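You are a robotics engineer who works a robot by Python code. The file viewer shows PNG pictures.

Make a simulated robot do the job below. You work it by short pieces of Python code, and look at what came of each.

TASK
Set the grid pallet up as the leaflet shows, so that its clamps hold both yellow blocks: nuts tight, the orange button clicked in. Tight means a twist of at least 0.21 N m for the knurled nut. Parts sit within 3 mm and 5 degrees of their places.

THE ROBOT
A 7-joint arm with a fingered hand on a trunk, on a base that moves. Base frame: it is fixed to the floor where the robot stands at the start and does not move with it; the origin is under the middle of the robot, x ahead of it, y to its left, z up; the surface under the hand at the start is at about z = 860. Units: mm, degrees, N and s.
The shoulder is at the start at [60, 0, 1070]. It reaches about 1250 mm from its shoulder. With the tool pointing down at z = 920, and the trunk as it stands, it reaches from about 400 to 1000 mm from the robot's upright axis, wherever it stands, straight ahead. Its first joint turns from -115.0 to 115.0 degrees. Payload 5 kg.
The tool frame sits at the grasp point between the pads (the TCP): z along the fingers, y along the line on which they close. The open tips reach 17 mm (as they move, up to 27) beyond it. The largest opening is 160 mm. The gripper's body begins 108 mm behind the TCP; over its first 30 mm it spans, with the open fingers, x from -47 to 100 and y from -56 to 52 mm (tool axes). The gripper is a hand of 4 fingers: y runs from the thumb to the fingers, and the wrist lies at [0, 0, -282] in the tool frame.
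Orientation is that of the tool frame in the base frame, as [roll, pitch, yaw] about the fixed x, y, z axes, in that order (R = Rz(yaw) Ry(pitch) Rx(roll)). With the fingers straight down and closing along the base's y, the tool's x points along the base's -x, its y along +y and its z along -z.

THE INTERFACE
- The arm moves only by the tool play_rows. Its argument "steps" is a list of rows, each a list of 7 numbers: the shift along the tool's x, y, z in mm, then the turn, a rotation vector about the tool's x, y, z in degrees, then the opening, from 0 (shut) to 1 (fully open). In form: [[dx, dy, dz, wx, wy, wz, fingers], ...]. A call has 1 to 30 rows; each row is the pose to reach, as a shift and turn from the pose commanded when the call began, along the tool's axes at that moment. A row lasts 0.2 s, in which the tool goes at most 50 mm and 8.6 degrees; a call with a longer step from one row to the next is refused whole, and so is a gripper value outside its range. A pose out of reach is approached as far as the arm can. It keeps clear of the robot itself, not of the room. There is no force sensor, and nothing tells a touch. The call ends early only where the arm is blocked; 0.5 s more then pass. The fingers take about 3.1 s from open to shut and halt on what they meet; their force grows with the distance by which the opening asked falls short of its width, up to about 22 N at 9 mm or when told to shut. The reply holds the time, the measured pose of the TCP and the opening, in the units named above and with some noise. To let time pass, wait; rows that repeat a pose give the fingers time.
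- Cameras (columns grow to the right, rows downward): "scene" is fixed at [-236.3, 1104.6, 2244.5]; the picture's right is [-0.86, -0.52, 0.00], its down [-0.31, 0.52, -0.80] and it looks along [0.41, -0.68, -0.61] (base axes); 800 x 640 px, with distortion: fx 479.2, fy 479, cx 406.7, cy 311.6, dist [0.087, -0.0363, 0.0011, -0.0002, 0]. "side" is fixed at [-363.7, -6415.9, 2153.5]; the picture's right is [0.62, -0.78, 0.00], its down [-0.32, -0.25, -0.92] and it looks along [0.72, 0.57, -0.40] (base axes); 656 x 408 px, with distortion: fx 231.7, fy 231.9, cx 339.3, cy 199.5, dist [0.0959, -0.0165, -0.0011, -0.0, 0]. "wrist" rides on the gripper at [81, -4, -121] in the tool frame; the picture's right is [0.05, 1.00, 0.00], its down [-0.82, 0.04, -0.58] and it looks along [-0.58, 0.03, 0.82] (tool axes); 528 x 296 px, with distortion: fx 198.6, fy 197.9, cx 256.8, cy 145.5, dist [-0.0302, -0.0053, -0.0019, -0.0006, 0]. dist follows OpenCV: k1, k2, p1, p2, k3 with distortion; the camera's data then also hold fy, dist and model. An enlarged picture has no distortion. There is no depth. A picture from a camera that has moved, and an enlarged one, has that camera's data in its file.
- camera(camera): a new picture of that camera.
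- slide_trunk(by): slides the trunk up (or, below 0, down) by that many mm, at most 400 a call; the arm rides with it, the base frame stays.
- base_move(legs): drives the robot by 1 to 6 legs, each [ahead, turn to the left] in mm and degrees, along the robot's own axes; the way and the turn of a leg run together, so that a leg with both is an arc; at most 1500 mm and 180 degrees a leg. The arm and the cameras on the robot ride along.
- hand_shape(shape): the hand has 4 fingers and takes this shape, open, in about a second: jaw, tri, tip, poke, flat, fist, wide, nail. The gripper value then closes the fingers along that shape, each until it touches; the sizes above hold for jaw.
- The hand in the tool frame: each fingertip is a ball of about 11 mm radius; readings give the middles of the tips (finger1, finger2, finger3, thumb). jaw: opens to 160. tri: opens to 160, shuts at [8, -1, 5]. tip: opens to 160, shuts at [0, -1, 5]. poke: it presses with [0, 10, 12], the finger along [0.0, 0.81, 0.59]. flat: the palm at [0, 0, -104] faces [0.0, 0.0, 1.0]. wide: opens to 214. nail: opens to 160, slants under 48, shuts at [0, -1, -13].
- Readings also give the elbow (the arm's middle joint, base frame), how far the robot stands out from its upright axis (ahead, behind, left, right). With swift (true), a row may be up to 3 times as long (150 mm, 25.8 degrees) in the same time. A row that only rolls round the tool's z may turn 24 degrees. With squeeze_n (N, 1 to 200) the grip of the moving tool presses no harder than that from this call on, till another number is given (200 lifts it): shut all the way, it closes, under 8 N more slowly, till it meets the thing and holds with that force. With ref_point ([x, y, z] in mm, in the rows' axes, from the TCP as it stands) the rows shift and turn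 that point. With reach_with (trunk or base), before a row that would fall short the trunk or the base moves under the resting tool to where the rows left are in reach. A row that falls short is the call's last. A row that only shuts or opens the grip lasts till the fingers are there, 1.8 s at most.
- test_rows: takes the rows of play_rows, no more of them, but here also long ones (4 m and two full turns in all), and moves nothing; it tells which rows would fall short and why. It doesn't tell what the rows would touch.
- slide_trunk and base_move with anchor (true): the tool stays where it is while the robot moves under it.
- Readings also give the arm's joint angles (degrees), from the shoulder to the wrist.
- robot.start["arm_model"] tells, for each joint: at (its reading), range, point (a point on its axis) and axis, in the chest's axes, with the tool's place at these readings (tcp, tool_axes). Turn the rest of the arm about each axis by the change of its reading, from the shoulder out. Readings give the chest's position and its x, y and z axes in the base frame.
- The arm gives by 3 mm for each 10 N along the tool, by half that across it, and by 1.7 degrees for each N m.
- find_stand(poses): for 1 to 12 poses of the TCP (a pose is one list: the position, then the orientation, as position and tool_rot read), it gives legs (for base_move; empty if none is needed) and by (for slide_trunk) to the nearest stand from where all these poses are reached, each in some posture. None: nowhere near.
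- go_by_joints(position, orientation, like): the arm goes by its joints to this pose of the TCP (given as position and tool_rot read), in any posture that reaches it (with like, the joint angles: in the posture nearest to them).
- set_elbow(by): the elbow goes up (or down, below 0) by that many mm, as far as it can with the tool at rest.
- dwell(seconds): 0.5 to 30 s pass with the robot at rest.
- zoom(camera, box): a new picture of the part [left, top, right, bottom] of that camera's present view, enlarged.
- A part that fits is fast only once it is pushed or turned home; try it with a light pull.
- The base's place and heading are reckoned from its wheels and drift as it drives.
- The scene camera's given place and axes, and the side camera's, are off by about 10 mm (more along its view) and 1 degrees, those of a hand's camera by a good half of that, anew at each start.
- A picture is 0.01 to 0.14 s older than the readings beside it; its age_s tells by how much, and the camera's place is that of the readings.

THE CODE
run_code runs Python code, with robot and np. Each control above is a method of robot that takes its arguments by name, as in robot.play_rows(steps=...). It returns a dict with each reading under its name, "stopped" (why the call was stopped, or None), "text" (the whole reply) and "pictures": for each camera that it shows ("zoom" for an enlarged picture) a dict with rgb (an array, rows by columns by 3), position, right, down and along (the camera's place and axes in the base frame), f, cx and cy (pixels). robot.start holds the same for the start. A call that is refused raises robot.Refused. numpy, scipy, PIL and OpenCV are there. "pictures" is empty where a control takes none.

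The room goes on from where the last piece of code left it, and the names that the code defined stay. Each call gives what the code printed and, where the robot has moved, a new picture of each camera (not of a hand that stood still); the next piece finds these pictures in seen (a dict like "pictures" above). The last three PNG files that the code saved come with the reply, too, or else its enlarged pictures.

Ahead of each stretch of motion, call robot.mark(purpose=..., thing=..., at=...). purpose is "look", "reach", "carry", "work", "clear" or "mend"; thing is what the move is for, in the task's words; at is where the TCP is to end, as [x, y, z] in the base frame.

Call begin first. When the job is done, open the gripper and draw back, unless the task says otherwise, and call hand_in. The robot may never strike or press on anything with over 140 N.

Request:
begin()

```text
The code runs in /workdir/runs/start0.
time: 0.0
position: [617.2, 167.0, 1194.7]
tool_rot: [179.9, 0.0, 180.0]
opening: 160.1
shape: jaw
fingertips: [[30.0, 90.0, 7.2], [0.2, 90.8, 7.3], [-30.4, 89.9, 7.0], [0.5, -92.2, 4.4]]
joint angles: [-1.5, 9.9, 17.4, 95.8, -3.1, 74.8, -70.5]
elbow: [186.6, 18.0, 1556.6]
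trunk travel left (down, up): [-425.0, 565.0]
robot x, y, heading: [1.0, 2.6, 0.4]
stands out: [672.0, 310.0, 350.0, 350.0]
chest position: [-0.5, -1.4, 1069.6]
chest axes: [[1.0, 0.0, -0.0001], [0.0, 1.0, -0.0001], [0.0001, 0.0001, 1.0]]
at 0 s; pictures: scene, wrist, side
```

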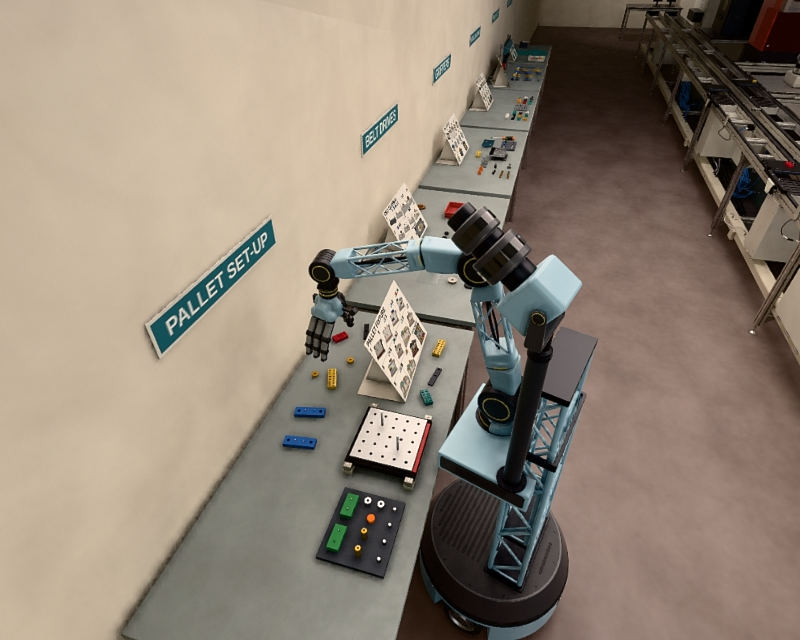

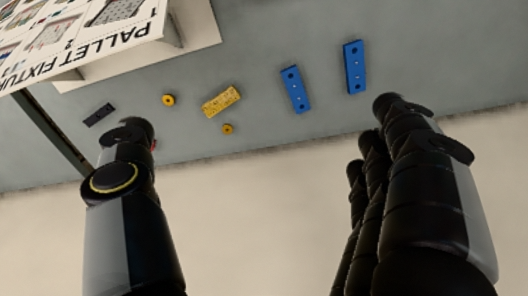

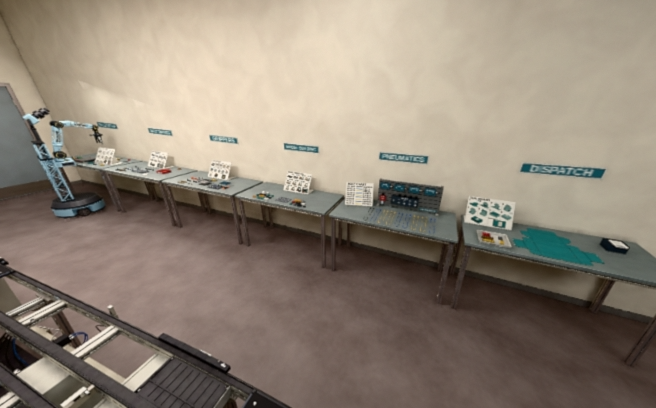

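```python
from PIL import Image
import cv2, json
print(robot.start.keys())
print(robot.start['arm_model'])
for k,v in robot.start['pictures'].items():
    print(k,{a:(b if a!='rgb' else b.shape) for a,b in v.items()})
def Z(cam,box,name,scale=1):
    r=robot.zoom(camera=cam,box=box)
    p=r['pictures']['zoom']
    im=Image.fromarray(p['rgb'])
    if scale!=1: im=im.resize((int(im.width*scale),int(im.height*scale)),Image.LANCZOS)
    im.save(name)
    return p
z1=Z('scene',[340,275,460,405],'a.png')
z2=Z('scene',[325,390,450,495],'b.png')
z3=Z('scene',[300,480,425,585],'c.png')
print({a:(b if a!='rgb' else b.shape) for a,b in z1.items()})
```

```text
dict_keys(['stopped', 'text', 'time', 'position', 'tool_rot', 'opening', 'shape', 'fingertips', 'joint angles', 'elbow', 'trunk travel left (down, up)', 'robot x, y, heading', 'stands out', 'chest position', 'chest axes', 'pictures', 'arm_model'])
{'at': [-1.5, 9.86, 17.43, 95.77, -3.06, 74.83, -70.51], 'range': [[-112.0, 112.0], [-18.0, 155.0], [-147.0, 147.0], [2.0, 147.0], [-164.0, 164.0], [-115.0, 115.0], [-172.0, 172.0]], 'point': [[59.9, -0.1, -99.9], [59.9, -0.1, 0.1], [85.6, 0.5, 147.6], [185.6, 16.1, 484.9], [331.2, 65.1, 487.9], [616.3, 166.0, 406.0], [616.3, 166.0, 336.0]], 'axis': [[0.0001, 0.0001, -1.0], [-0.0262, 0.9997, 0.0001], [0.1711, 0.0044, 0.9852], [-0.32, 0.946, 0.0514], [0.9099, 0.322, -0.2615], [-0.3336, 0.9427, -0.0002], [0.0003, -0.0001, -1.0]], 'slides': [False, False, False, False, False, False, False], 'tcp': [616.4, 166.0, 124.3], 'tool_axes': [[-1.0, -0.0001, -0.0003], [-0.0001, 1.0, -0.0001], [0.0003, -0.0001, -1.0]]}
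scene {'position': array([-236.3, 1104.6, 2244.5]), 'right': array([-0.8568, -0.5157,  0.    ]), 'down': array([-0.3128,  0.5197, -0.795 ]), 'along': array([ 0.41  , -0.6812, -0.6066]), 'f': 479.2, 'cx': 406.7, 'cy': 311.6, 'fy': 479.0, 'dist': array([ 0.087 , -0.0363,  0.0011, -0.0002,  0.    ]), 'model': 'radial', 'age_s': 0.114, 'rgb': (640, 800, 3)}
wrist {'position': array([ 534.5,  162.8, 1314.9]), 'right': array([-5.040e-02,  9.988e-01, -6.000e-04]), 'down': array([0.8147, 0.0414, 0.5784]), 'along': array([ 0.5777,  0.0288, -0.8157]), 'f': 198.6, 'cx': 256.8, 'cy': 145.5, 'fy': 197.9, 'dist': array([-0.0302, -0.0053, -0.0019, -0.0006,  0.    ]), 'model': 'radial', 'age_s': 0.1, 'rgb': (296, 528, 3)}
side {'position': array([ -363.7, -6415.9,  2153.5]), 'right': array([ 0.6222, -0.7828,  0.    ]), 'down': array([-0.3158, -0.251 , -0.915 ]), 'along': array([ 0.7163,  0.5694, -0.4034]), 'f': 231.7, 'cx': 339.3, 'cy': 199.5, 'fy': 231.9, 'dist': array([ 0.0959, -0.0165, -0.0011, -0.    ,  0.    ]), 'model': 'radial', 'age_s': 0.11, 'rgb': (408, 656, 3)}
{'position': array([-236.3, 1104.6, 2244.5]), 'right': array([-0.8568, -0.5157,  0.    ]), 'down': array([-0.3128,  0.5197, -0.795 ]), 'along': array([ 0.41  , -0.6812, -0.6066]), 'f': 2364.3, 'cx': 432.9, 'cy': 180.5, 'age_s': 0.114, 'rgb': (640, 800, 3)}
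at 0 s; pictures: a.png, b.png, c.png
```

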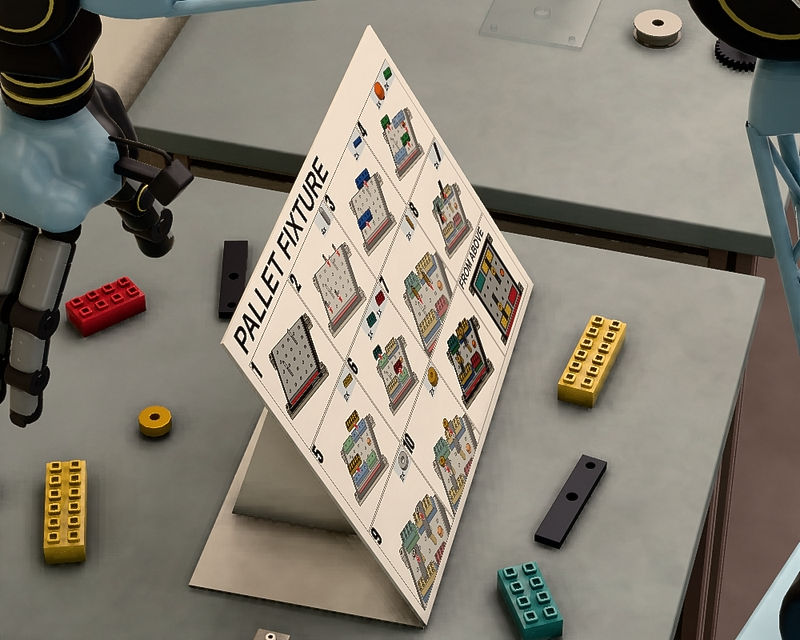

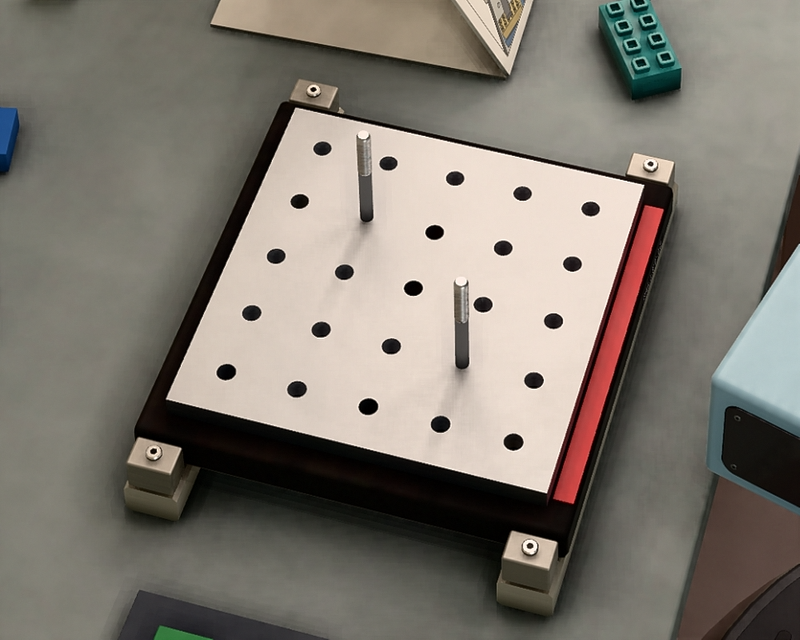

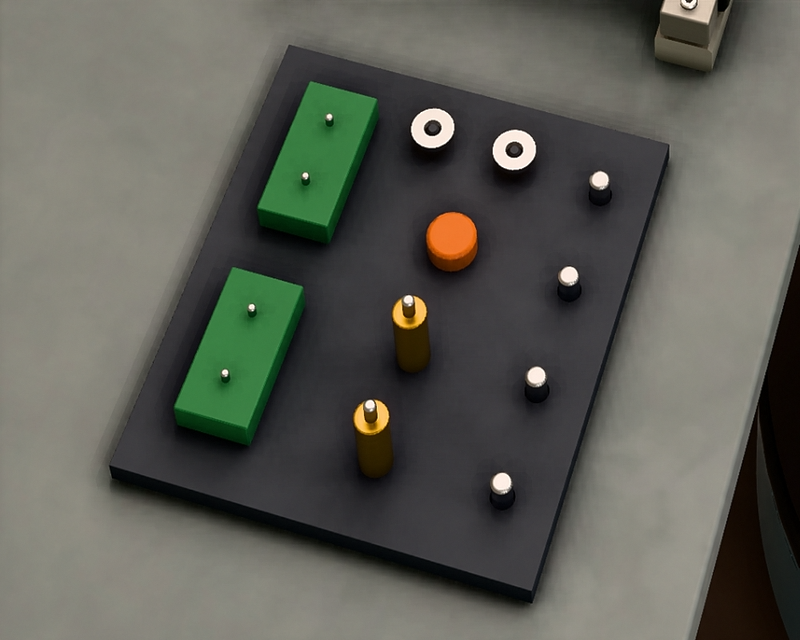

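```python
def Zr(cam,box):
    return robot.zoom(camera=cam,box=box)['pictures']['zoom']
def ray(p,u,v):
    d=p['along']+p['right']*(u-p['cx'])/p['f']+p['down']*(v-p['cy'])/p.get('fy',p['f'])
    return d/np.linalg.norm(d)
def proj(p,X):
    X=np.atleast_2d(np.array(X,float))-p['position']
    z=X@p['along']
    x=X@p['right']/z; y=X@p['down']/z
    if 'dist' in p:
        k1,k2,p1,p2,k3=p['dist']; r2=x*x+y*y; rad=1+k1*r2+k2*r2**2+k3*r2**3
        x,y=x*rad+2*p1*x*y+p2*(r2+2*x*x), y*rad+p1*(r2+2*y*y)+2*p2*x*y
    return np.stack([p['cx']+p['f']*x,p['cy']+p.get('fy',p['f'])*y],1)
def onz(p,u,v,z):
    d=ray(p,u,v); return p['position']+d*(z-p['position'][2])/d[2]
# leaflet corners in z1
cor=np.array([[221,343],[369,25],[534,286],[427,626]],float)
dirs=[ray(z1,*c) for c in cor]
outs=[]
W,H=1600,1130
Hm=cv2.getPerspectiveTransform(np.float32([[0,0],[W,0],[W,H],[0,H]]),np.float32(cor))
acc=np.zeros((H,W,3));wt=np.zeros((H,W,1))
uu,vv=np.meshgrid(np.arange(W),np.arange(H))
pts=cv2.perspectiveTransform(np.stack([uu,vv],-1).astype(np.float32),Hm)
D=z1['along']+z1['right']*((pts[...,0:1]-z1['cx'])/z1['f'])+z1['down']*((pts[...,1:2]-z1['cy'])/z1['f'])
for box in [[360,278,432,336],[360,310,432,368],[360,346,432,404]]:
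  for rep in range(3):
    p=Zr('scene',box)
    q=proj(p,(D.reshape(-1,3)+p['position'])).reshape(H,W,2).astype(np.float32)
    im=cv2.remap(p['rgb'],q[...,0],q[...,1],cv2.INTER_CUBIC)
    m=((q[...,0]>1)&(q[...,0]<798)&(q[...,1]>1)&(q[...,1]<638))[...,None]
    acc+=im*m;wt+=m
  print(p['f'])
im=(acc/np.maximum(wt,1)).astype(np.uint8)
Image.fromarray(im).save('leaf.png')
Z('scene',[270,320,375,460],'b.png')
Z('wrist',[0,0,230,130],'c.png',1.5)
```

```text
5287.1
5294.4
5316.5
at 0 s; pictures: leaf.png, b.png, c.png
```

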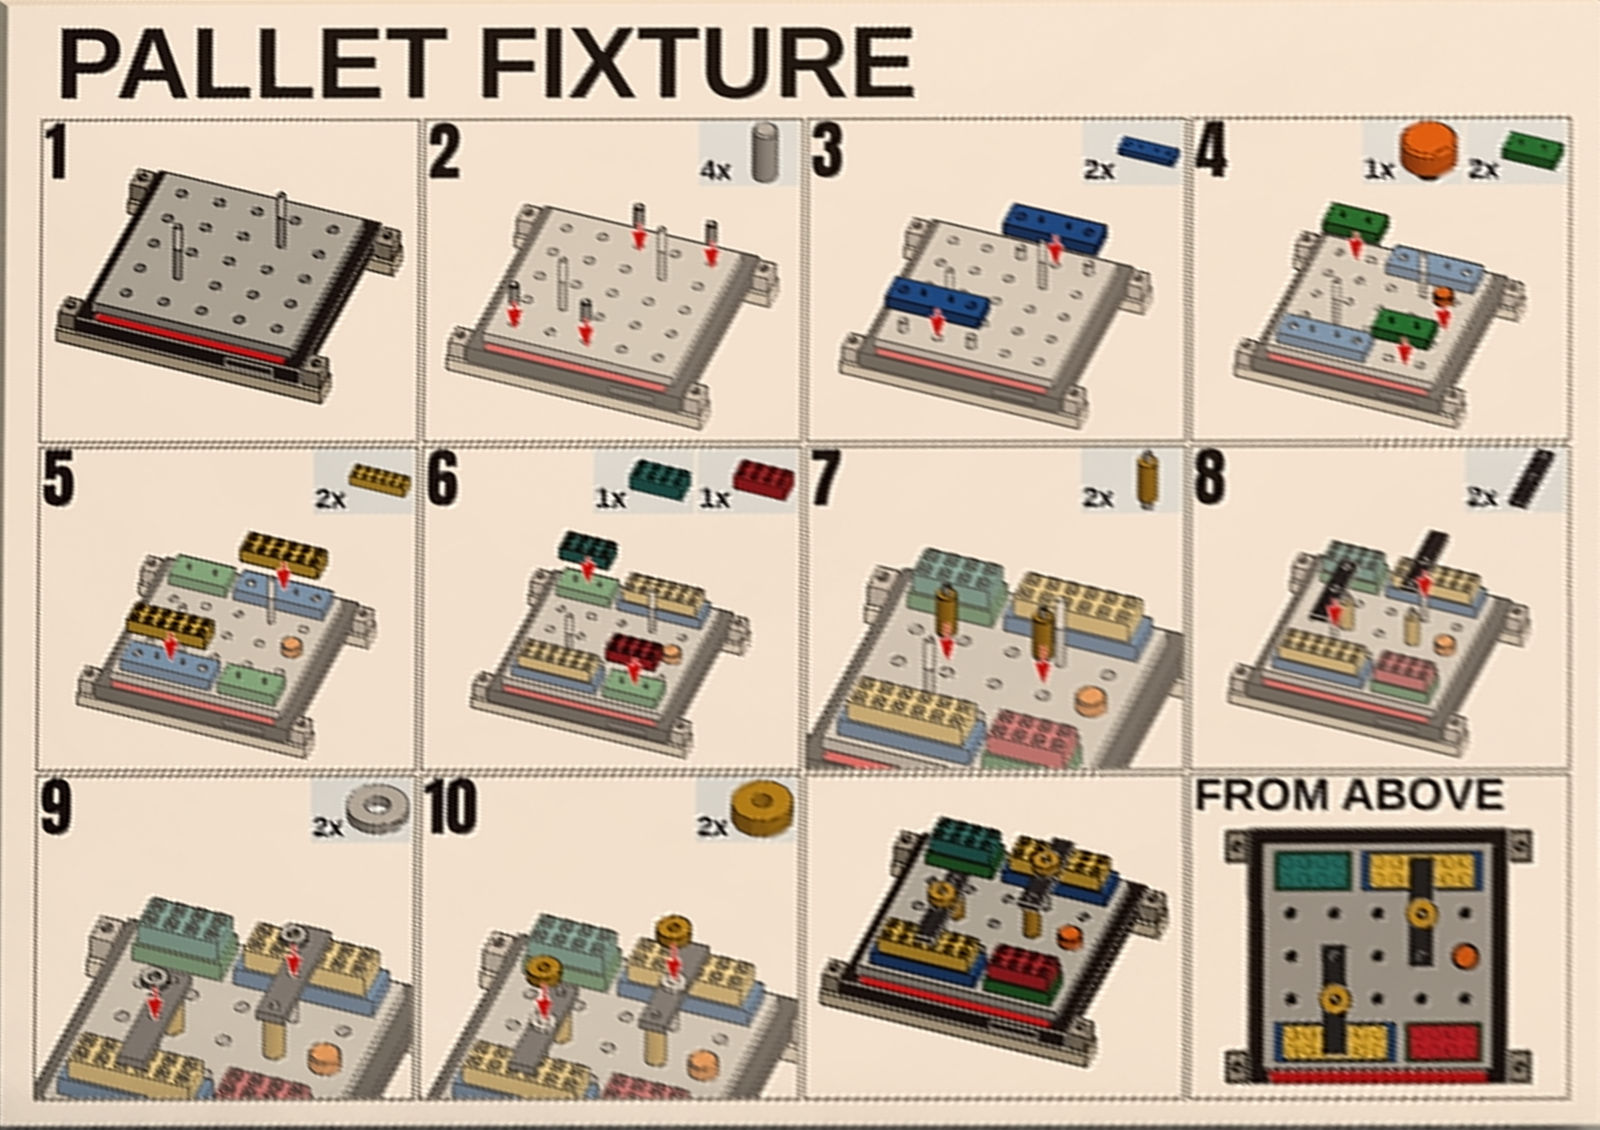

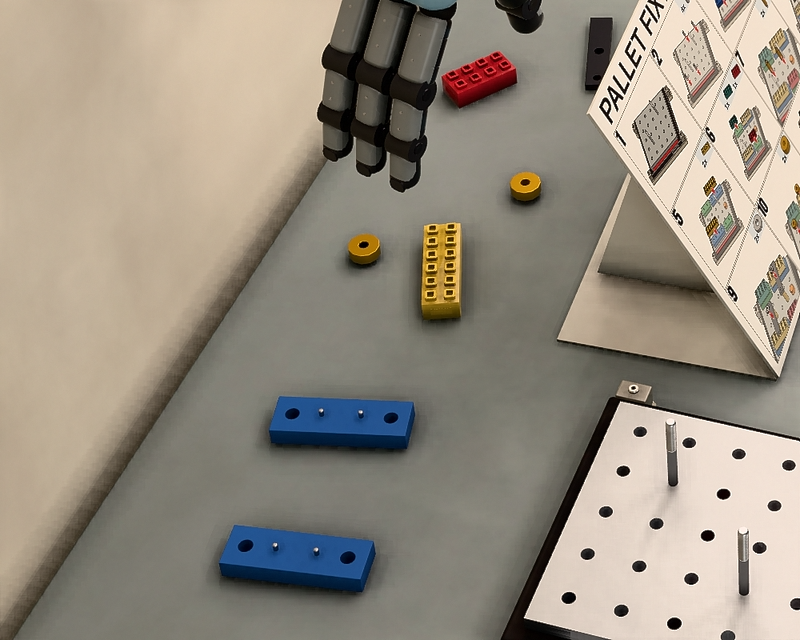

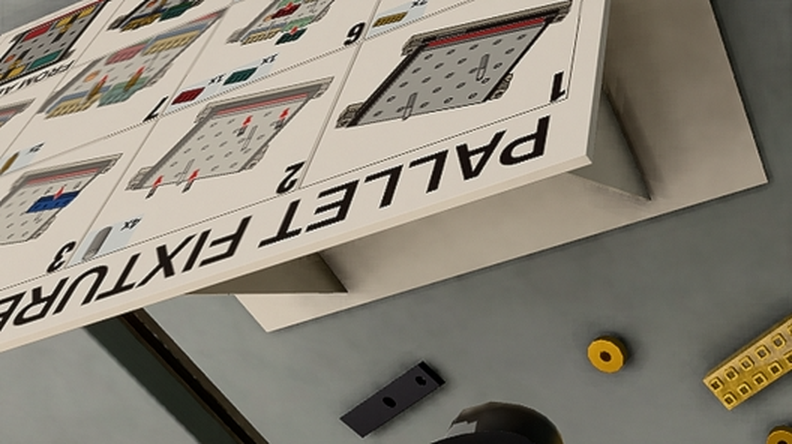

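```python
L=Image.open('leaf.png')
L.crop((420,110,1580,450)).resize((2030,595),Image.LANCZOS).save('a.png')
L.crop((800,770,1580,1110)).resize((1950,850),Image.LANCZOS).save('b.png')
L.crop((800,440,1580,780)).resize((1950,850),Image.LANCZOS).save('c.png')
```

```text
at 0 s; pictures: b.png, c.png
```

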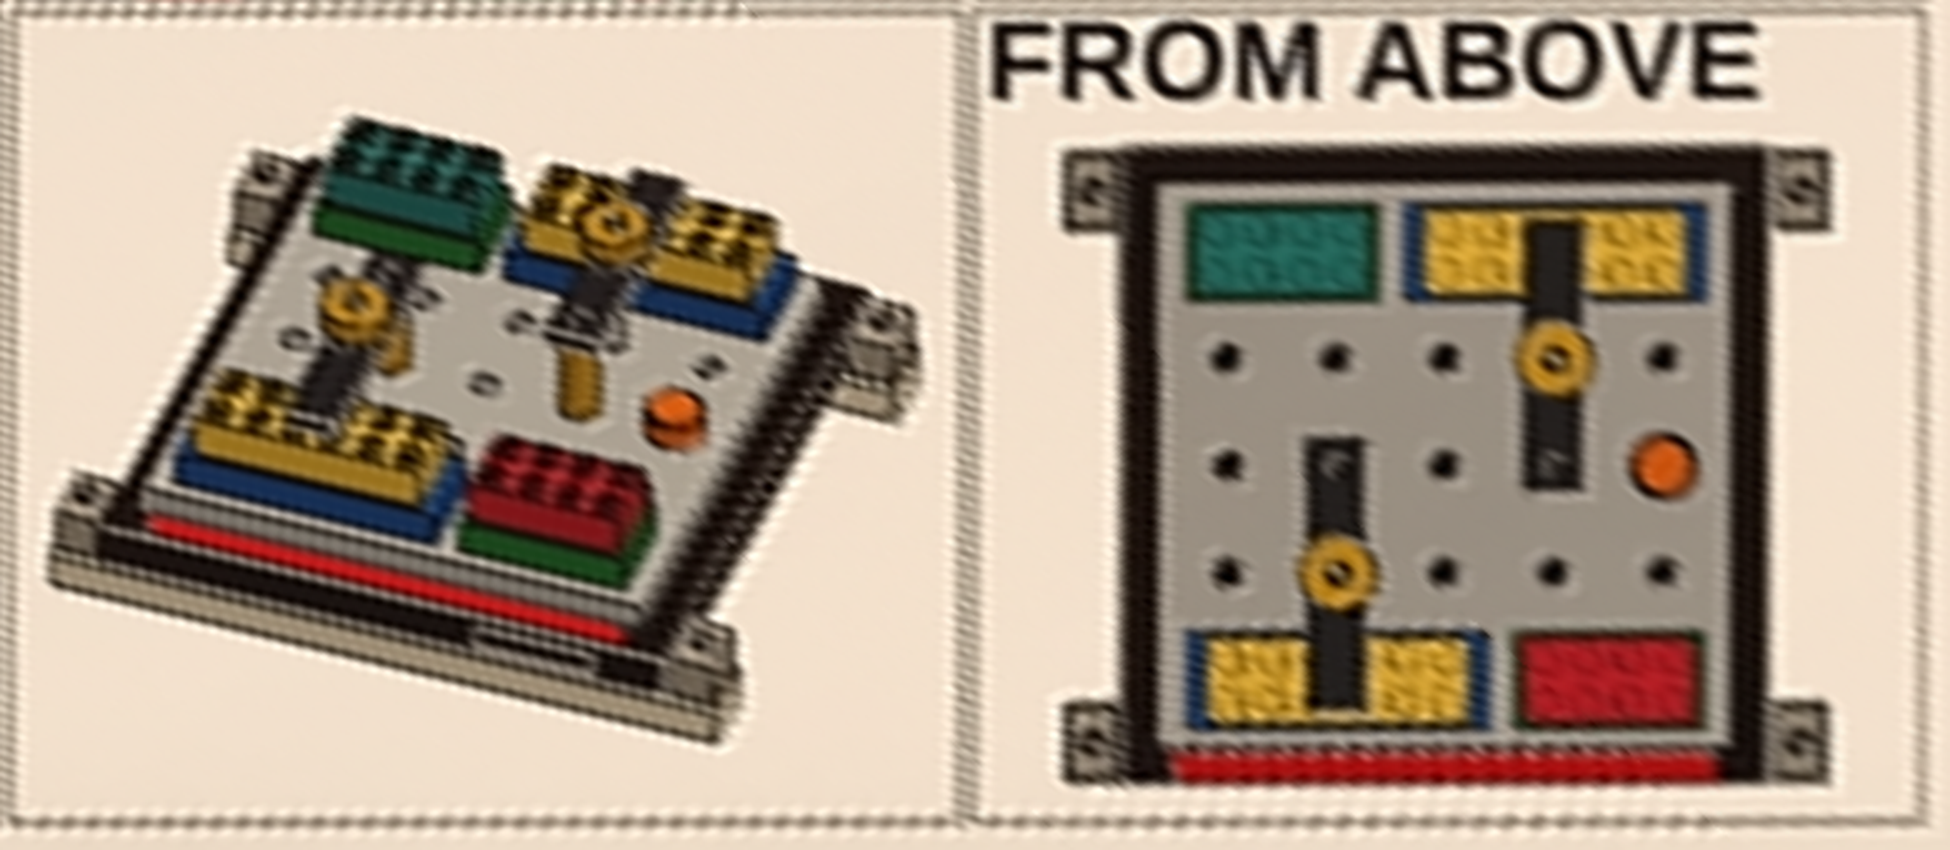

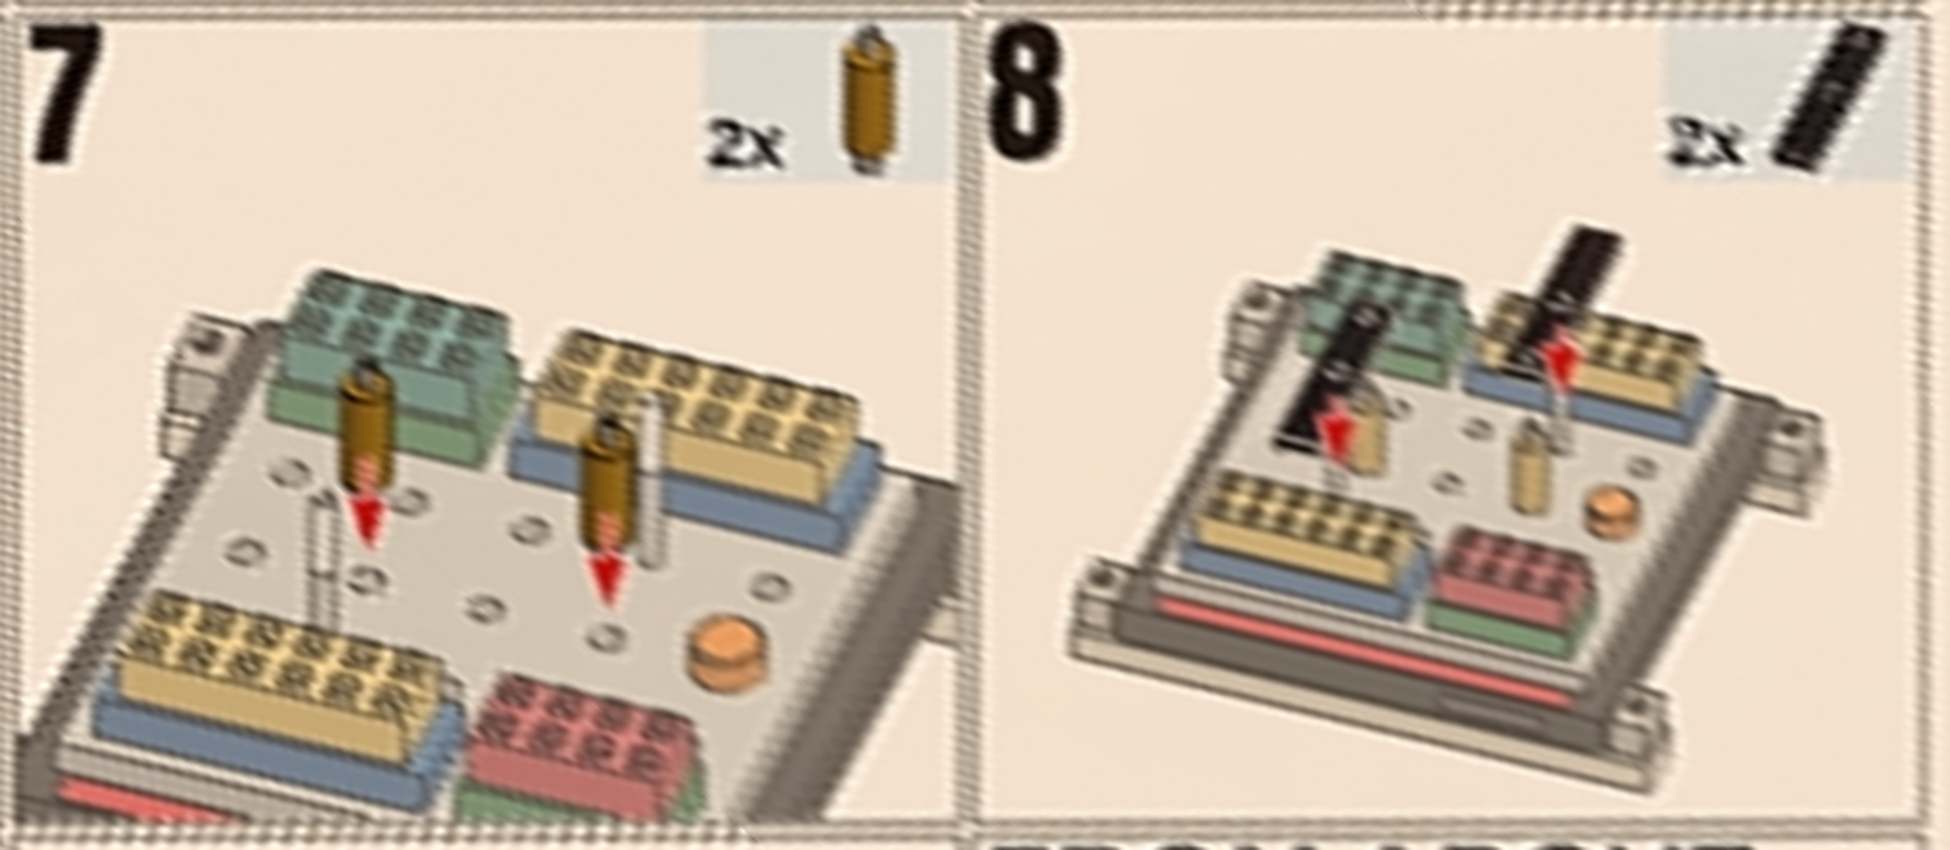

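View /workdir/runs/start0/a.png

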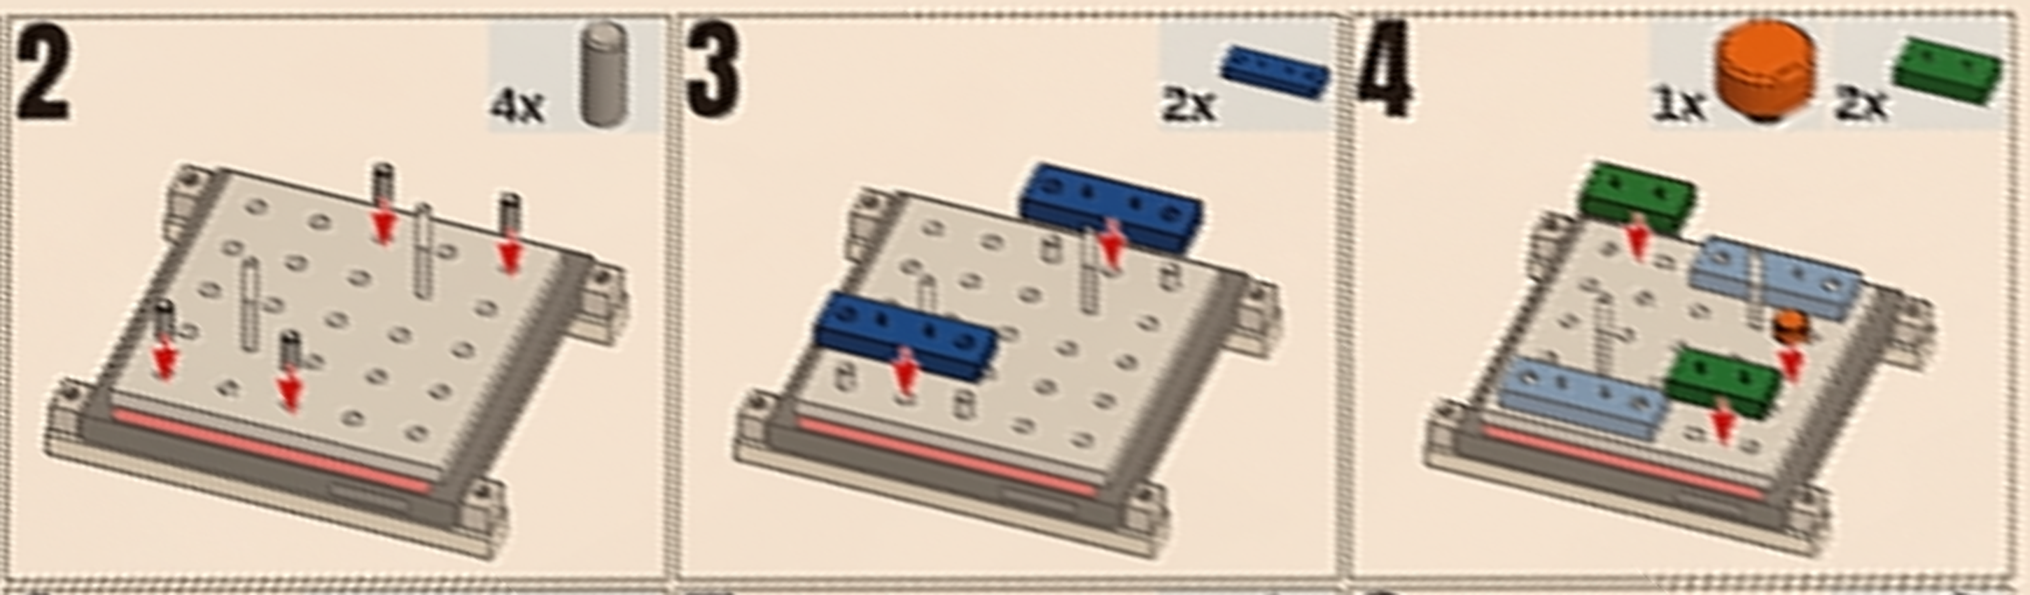

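```python
np.set_printoptions(precision=1,suppress=True,linewidth=160)
z4=Zr('scene',[270,320,375,460])
holes={(4,4):(322,148),(3,4):(388,163),(2,4):(455,178),(1,4):(522,193),(0,4):(590,208),
(4,3):(299,201),(2,3):(434,232),(1,3):(503,248),(0,3):(572,264),
(4,2):(276,256),(3,2):(344,272),(2,2):(413,288),(1,2):(483,304),(0,2):(553,321),
(4,1):(251,313),(3,1):(321,329),(2,1):(391,346),(0,1):(533,380),
(4,0):(226,372),(3,0):(296,389),(2,0):(368,407),(1,0):(440,424),(0,0):(513,441)}
for k,v in holes.items(): print(k,onz(z2,*v,905))
print('tray')
for n,v,z in [('d1',(599,181),890),('d2',(568,276),890),('d3',(536,377),890),('d4',(501,483),890),('w1',(432,128),880),('w2',(514,149),880),('or',(452,236),885),('p1',(409,311),910),('p2',(371,416),910),('g1',(318,155),885),('g2',(239,347),885),('c',(290,46),870),('c',(669,145),870),('c',(533,591),870),('c',(110,466),870)]:
    print(n,onz(z3,*v,z))
for n,v,z in [('b1',(341,415),875),('b2',(296,551),875),('y1',(441,262),880),('n1',(364,245),872),('n2',(525,182),872),('red',(480,73),880),('s1',(598,52),866)]:
    print(n,onz(z4,*v,z))
for n,v,z in [('y2',(592,355),880),('s2',(571,497),866),('teal',(531,595),880),('lf',(427,626),862),('lf',(534,286),862),('lb',(189,585),862),('tc',(764,279),860)]:
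    print(n,onz(z1,*v,z))
print(robot.start['text'])
```

```text
(4, 4) [454.4 177.6 905. ]
(3, 4) [415.5 167.2 905. ]
(2, 4) [376.5 156.7 905. ]
(1, 4) [337.9 146.2 905. ]
(0, 4) [299.2 135.6 905. ]
(4, 3) [443.8 216.7 905. ]
(2, 3) [366.1 195.7 905. ]
(1, 3) [326.9 185.3 905. ]
(0, 3) [288.1 174.9 905. ]
(4, 2) [432.8 255.5 905. ]
(3, 2) [394.1 245.1 905. ]
(2, 2) [355.3 234.6 905. ]
(1, 2) [316.4 223.8 905. ]
(0, 2) [277.6 213.8 905. ]
(4, 1) [422.3 294.6 905. ]
(3, 1) [383.4 283.7 905. ]
(2, 1) [344.6 273.4 905. ]
(0, 1) [267.2 252.5 905. ]
(4, 0) [411.5 333.4 905. ]
(3, 0) [373.  322.9 905. ]
(2, 0) [333.7 312.6 905. ]
(1, 0) [295.2 301.8 905. ]
(0, 0) [256.6 290.9 905. ]
tray
d1 [208.1 438.3 890. ]
d2 [195.  486.1 890. ]
d3 [181.5 534.1 890. ]
d4 [168.7 582.  890. ]
w1 [296.3 451.9 880. ]
w2 [255.7 440.6 880. ]
or [254.4 495.4 885. ]
p1 [241.6 546.6 910. ]
p2 [228.3 594.9 910. ]
g1 [333.4 494.5 885. ]
g2 [307.6 590.5 885. ]
c [387.4 446.9 870. ]
c [195.3 394.7 870. ]
c [136.8 606.  870. ]
c [329.5 658.6 870. ]
b1 [685.4 266.8 875. ]
b2 [627.3 387.9 875. ]
y1 [720.1  92.3 880. ]
n1 [796.5 104.7 872. ]
n2 [723.6 -33.2 872. ]
red [ 845.2 -127.   880. ]
s1 [ 777.  -224.4  866. ]
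y2 [ 439.  -285.1  880. ]
s2 [ 378.7 -136.1  866. ]
teal [348.3 -13.9 880. ]
lf [409.3  40.9 862. ]
lf [ 537.6 -359.7  862. ]
lb [591.9 101.  862. ]
tc [ 363.1 -479.1  860. ]
time: 0.0
position: [617.2, 167.0, 1194.7]
tool_rot: [179.9, 0.0, 180.0]
opening: 160.1
shape: jaw
fingertips: [[30.0, 90.0, 7.2], [0.2, 90.8, 7.3], [-30.4, 89.9, 7.0], [0.5, -92.2, 4.4]]
joint angles: [-1.5, 9.9, 17.4, 95.8, -3.1, 74.8, -70.5]
elbow: [186.6, 18.0, 1556.6]
trunk travel left (down, up): [-425.0, 565.0]
robot x, y, heading: [1.0, 2.6, 0.4]
stands out: [672.0, 310.0, 350.0, 350.0]
chest position: [-0.5, -1.4, 1069.6]
chest axes: [[1.0, 0.0, -0.0001], [0.0, 1.0, -0.0001], [0.0001, 0.0001, 1.0]]
at 0 s; pictures: 016_zoom.png
```

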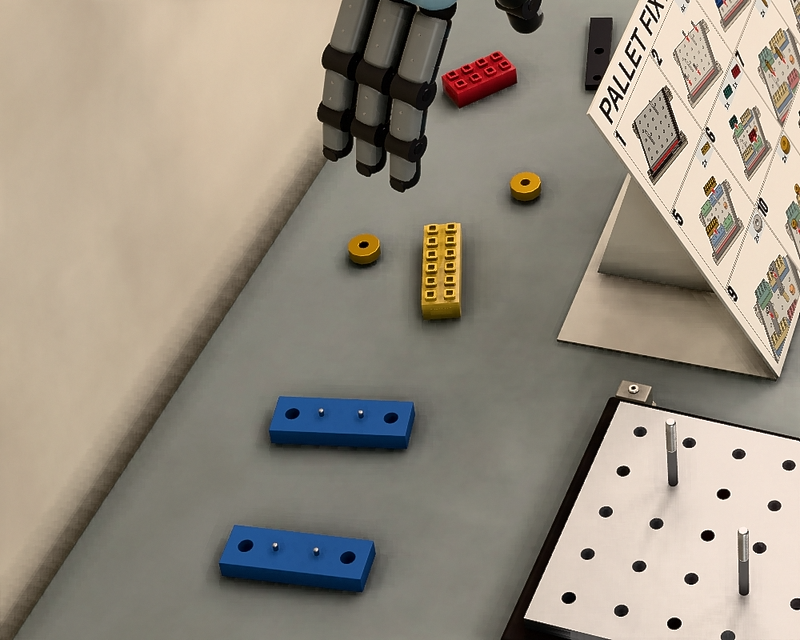

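```python
def zoom_at(cam,X,half,avg=1,pic=None):
    p0=(pic or robot.start['pictures'])[cam]
    c=proj(p0,X)[0]
    asp=p0['rgb'].shape[0]/p0['rgb'].shape[1]
    box=[c[0]-half,c[1]-half*asp,c[0]+half,c[1]+half*asp]
    ps=[Zr(cam,[int(round(b)) for b in box]) for i in range(avg)]
    p=dict(ps[0]); p['rgb']=np.mean([q['rgb'] for q in ps],0).astype(np.uint8)
    return p
def sv(p,name,s=1,gamma=1):
    a=p['rgb'] if isinstance(p,dict) else p
    if gamma!=1: a=(255*(a/255.)**gamma).astype(np.uint8)
    im=Image.fromarray(a)
    if s!=1: im=im.resize((int(im.width*s),int(im.height*s)),Image.LANCZOS)
    im.save(name)
za=zoom_at('scene',[250,465,880],28,3); sv(za,'a.png',1.3,0.6)
zb=zoom_at('scene',[210,570,890],28,3); sv(zb,'b.png',1.3,0.6)
zc=zoom_at('scene',[350,245,920],28,3); sv(zc,'c.png',1.3,0.9)
for z in (za,zb,zc): print(z['f'],z['cx'],z['cy'])
```

```text
6924.5 809.2 -2524.7
6954.7 937.1 -3028.3
6884.6 652.5 -1461.9
at 0 s; pictures: a.png, b.png, c.png
```

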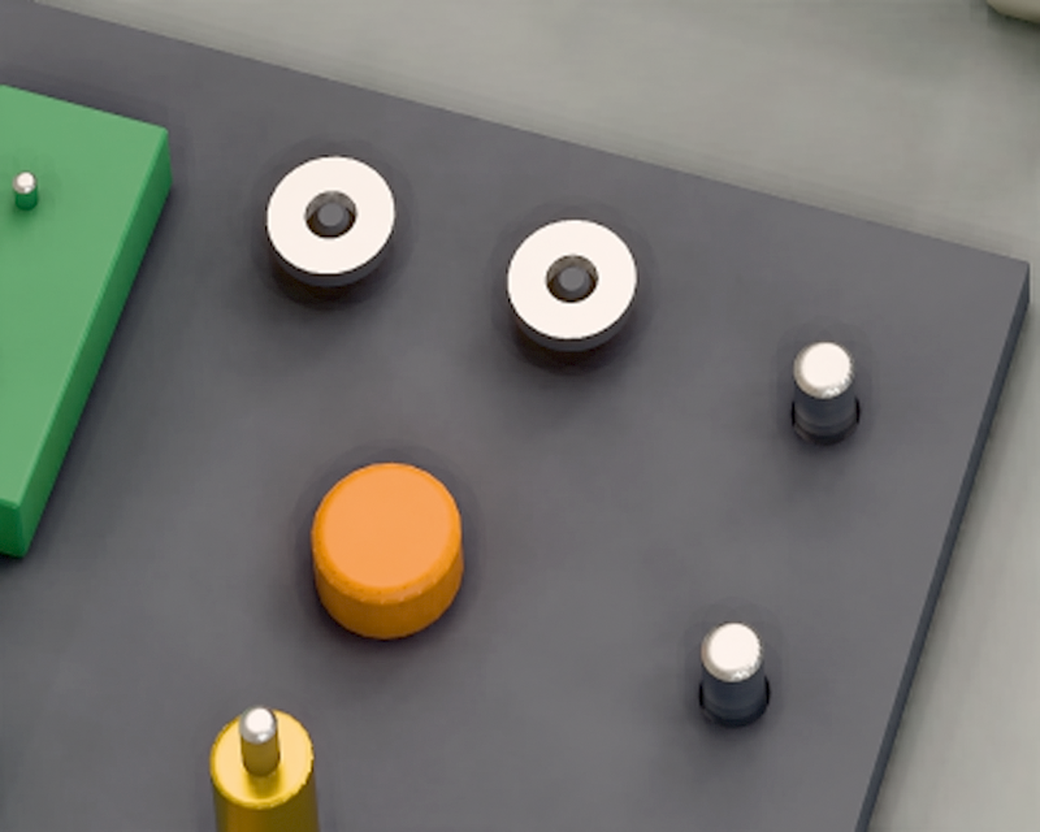

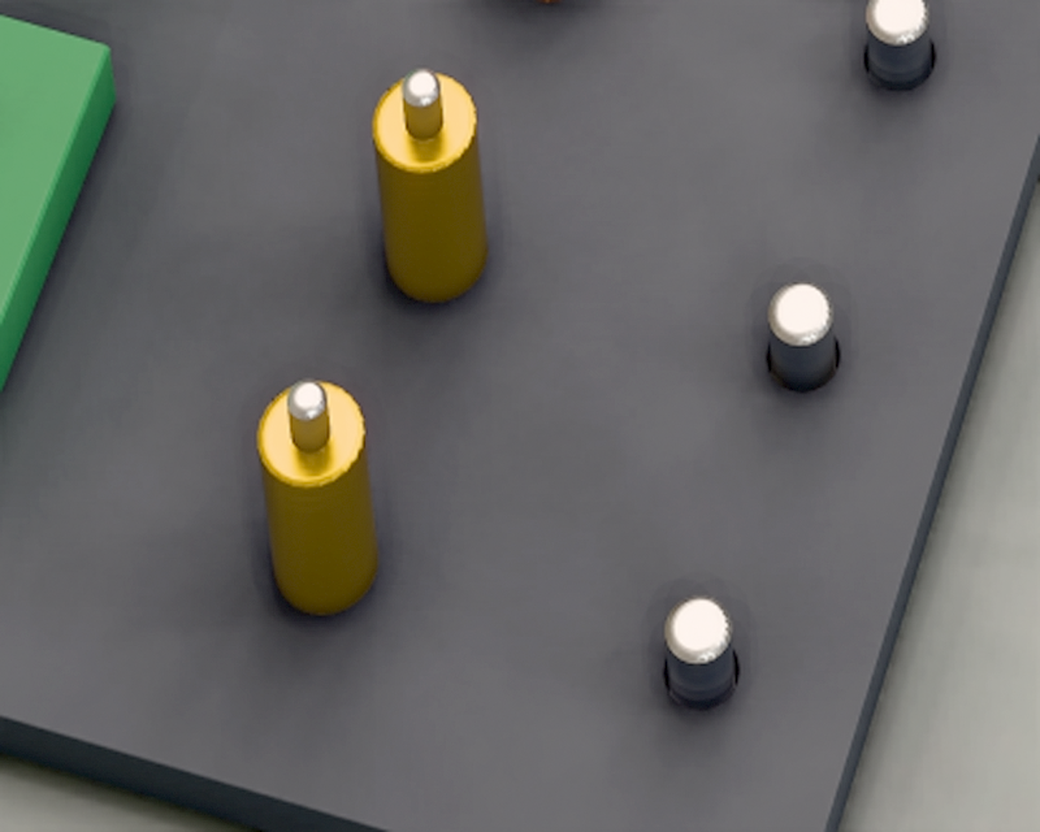

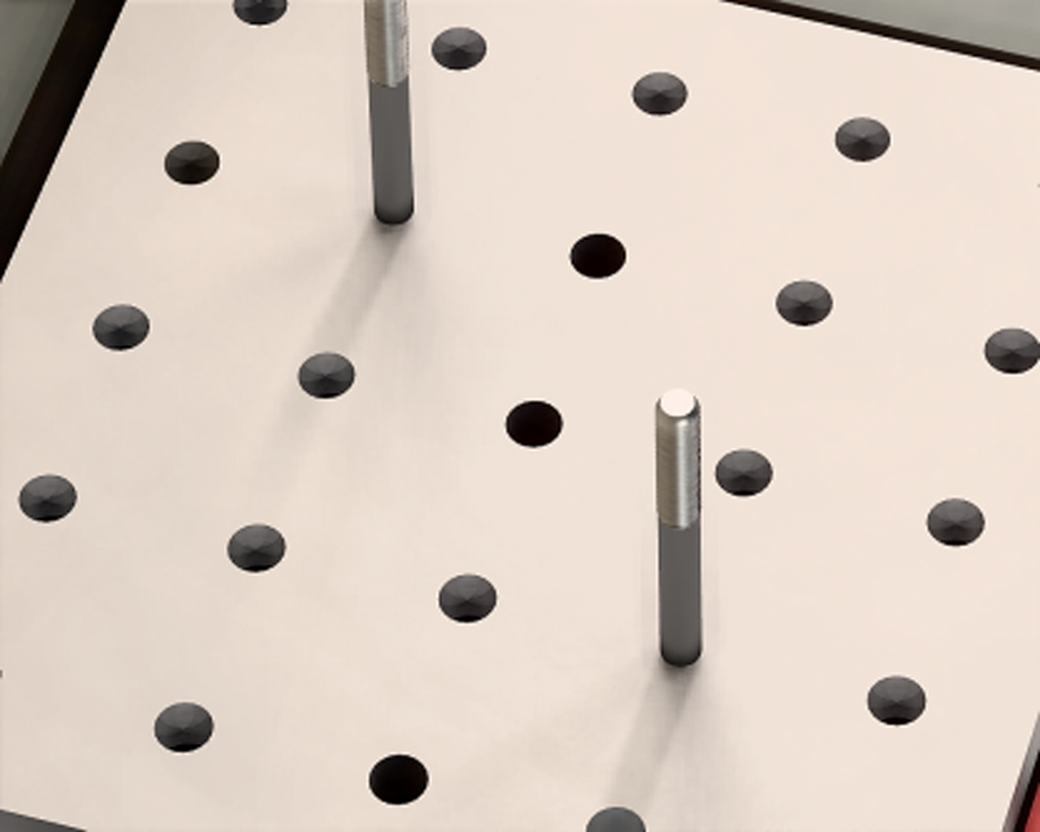

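```python
np.set_printoptions(precision=2,suppress=True,linewidth=160)
for i in range(6):
    r=robot.camera(camera='wrist')
    p=r['pictures']['wrist']
    print(r.get('time'),r.get('position'),r.get('tool_rot'),p['position'],p['along']*100,r.get('fingertips'))
print(r.keys()); print(r['text'])
zh=zoom_at('scene',[617,167,1280],70,2); sv(zh,'a.png',1.4,0.7)
zh2=zoom_at('scene',[0,0,900],130,1); sv(zh2,'b.png',1.2,0.8)
zh3=zoom_at('side',[300,100,1100],60,2); sv(zh3,'c.png',1.5,0.8)
```

```text
None None None [ 534.5  162.8 1314.9] [ 57.77   2.88 -81.57] None
None None None [ 534.5  162.8 1314.9] [ 57.77   2.88 -81.57] None
None None None [ 534.5  162.8 1314.9] [ 57.77   2.88 -81.57] None
None None None [ 534.5  162.8 1314.9] [ 57.77   2.88 -81.57] None
None None None [ 534.5  162.8 1314.9] [ 57.77   2.88 -81.57] None
None None None [ 534.5  162.8 1314.9] [ 57.77   2.88 -81.57] None
dict_keys(['stopped', 'text', 'taken', 'pictures'])
taken
at 0 s; pictures: a.png, b.png, c.png
```

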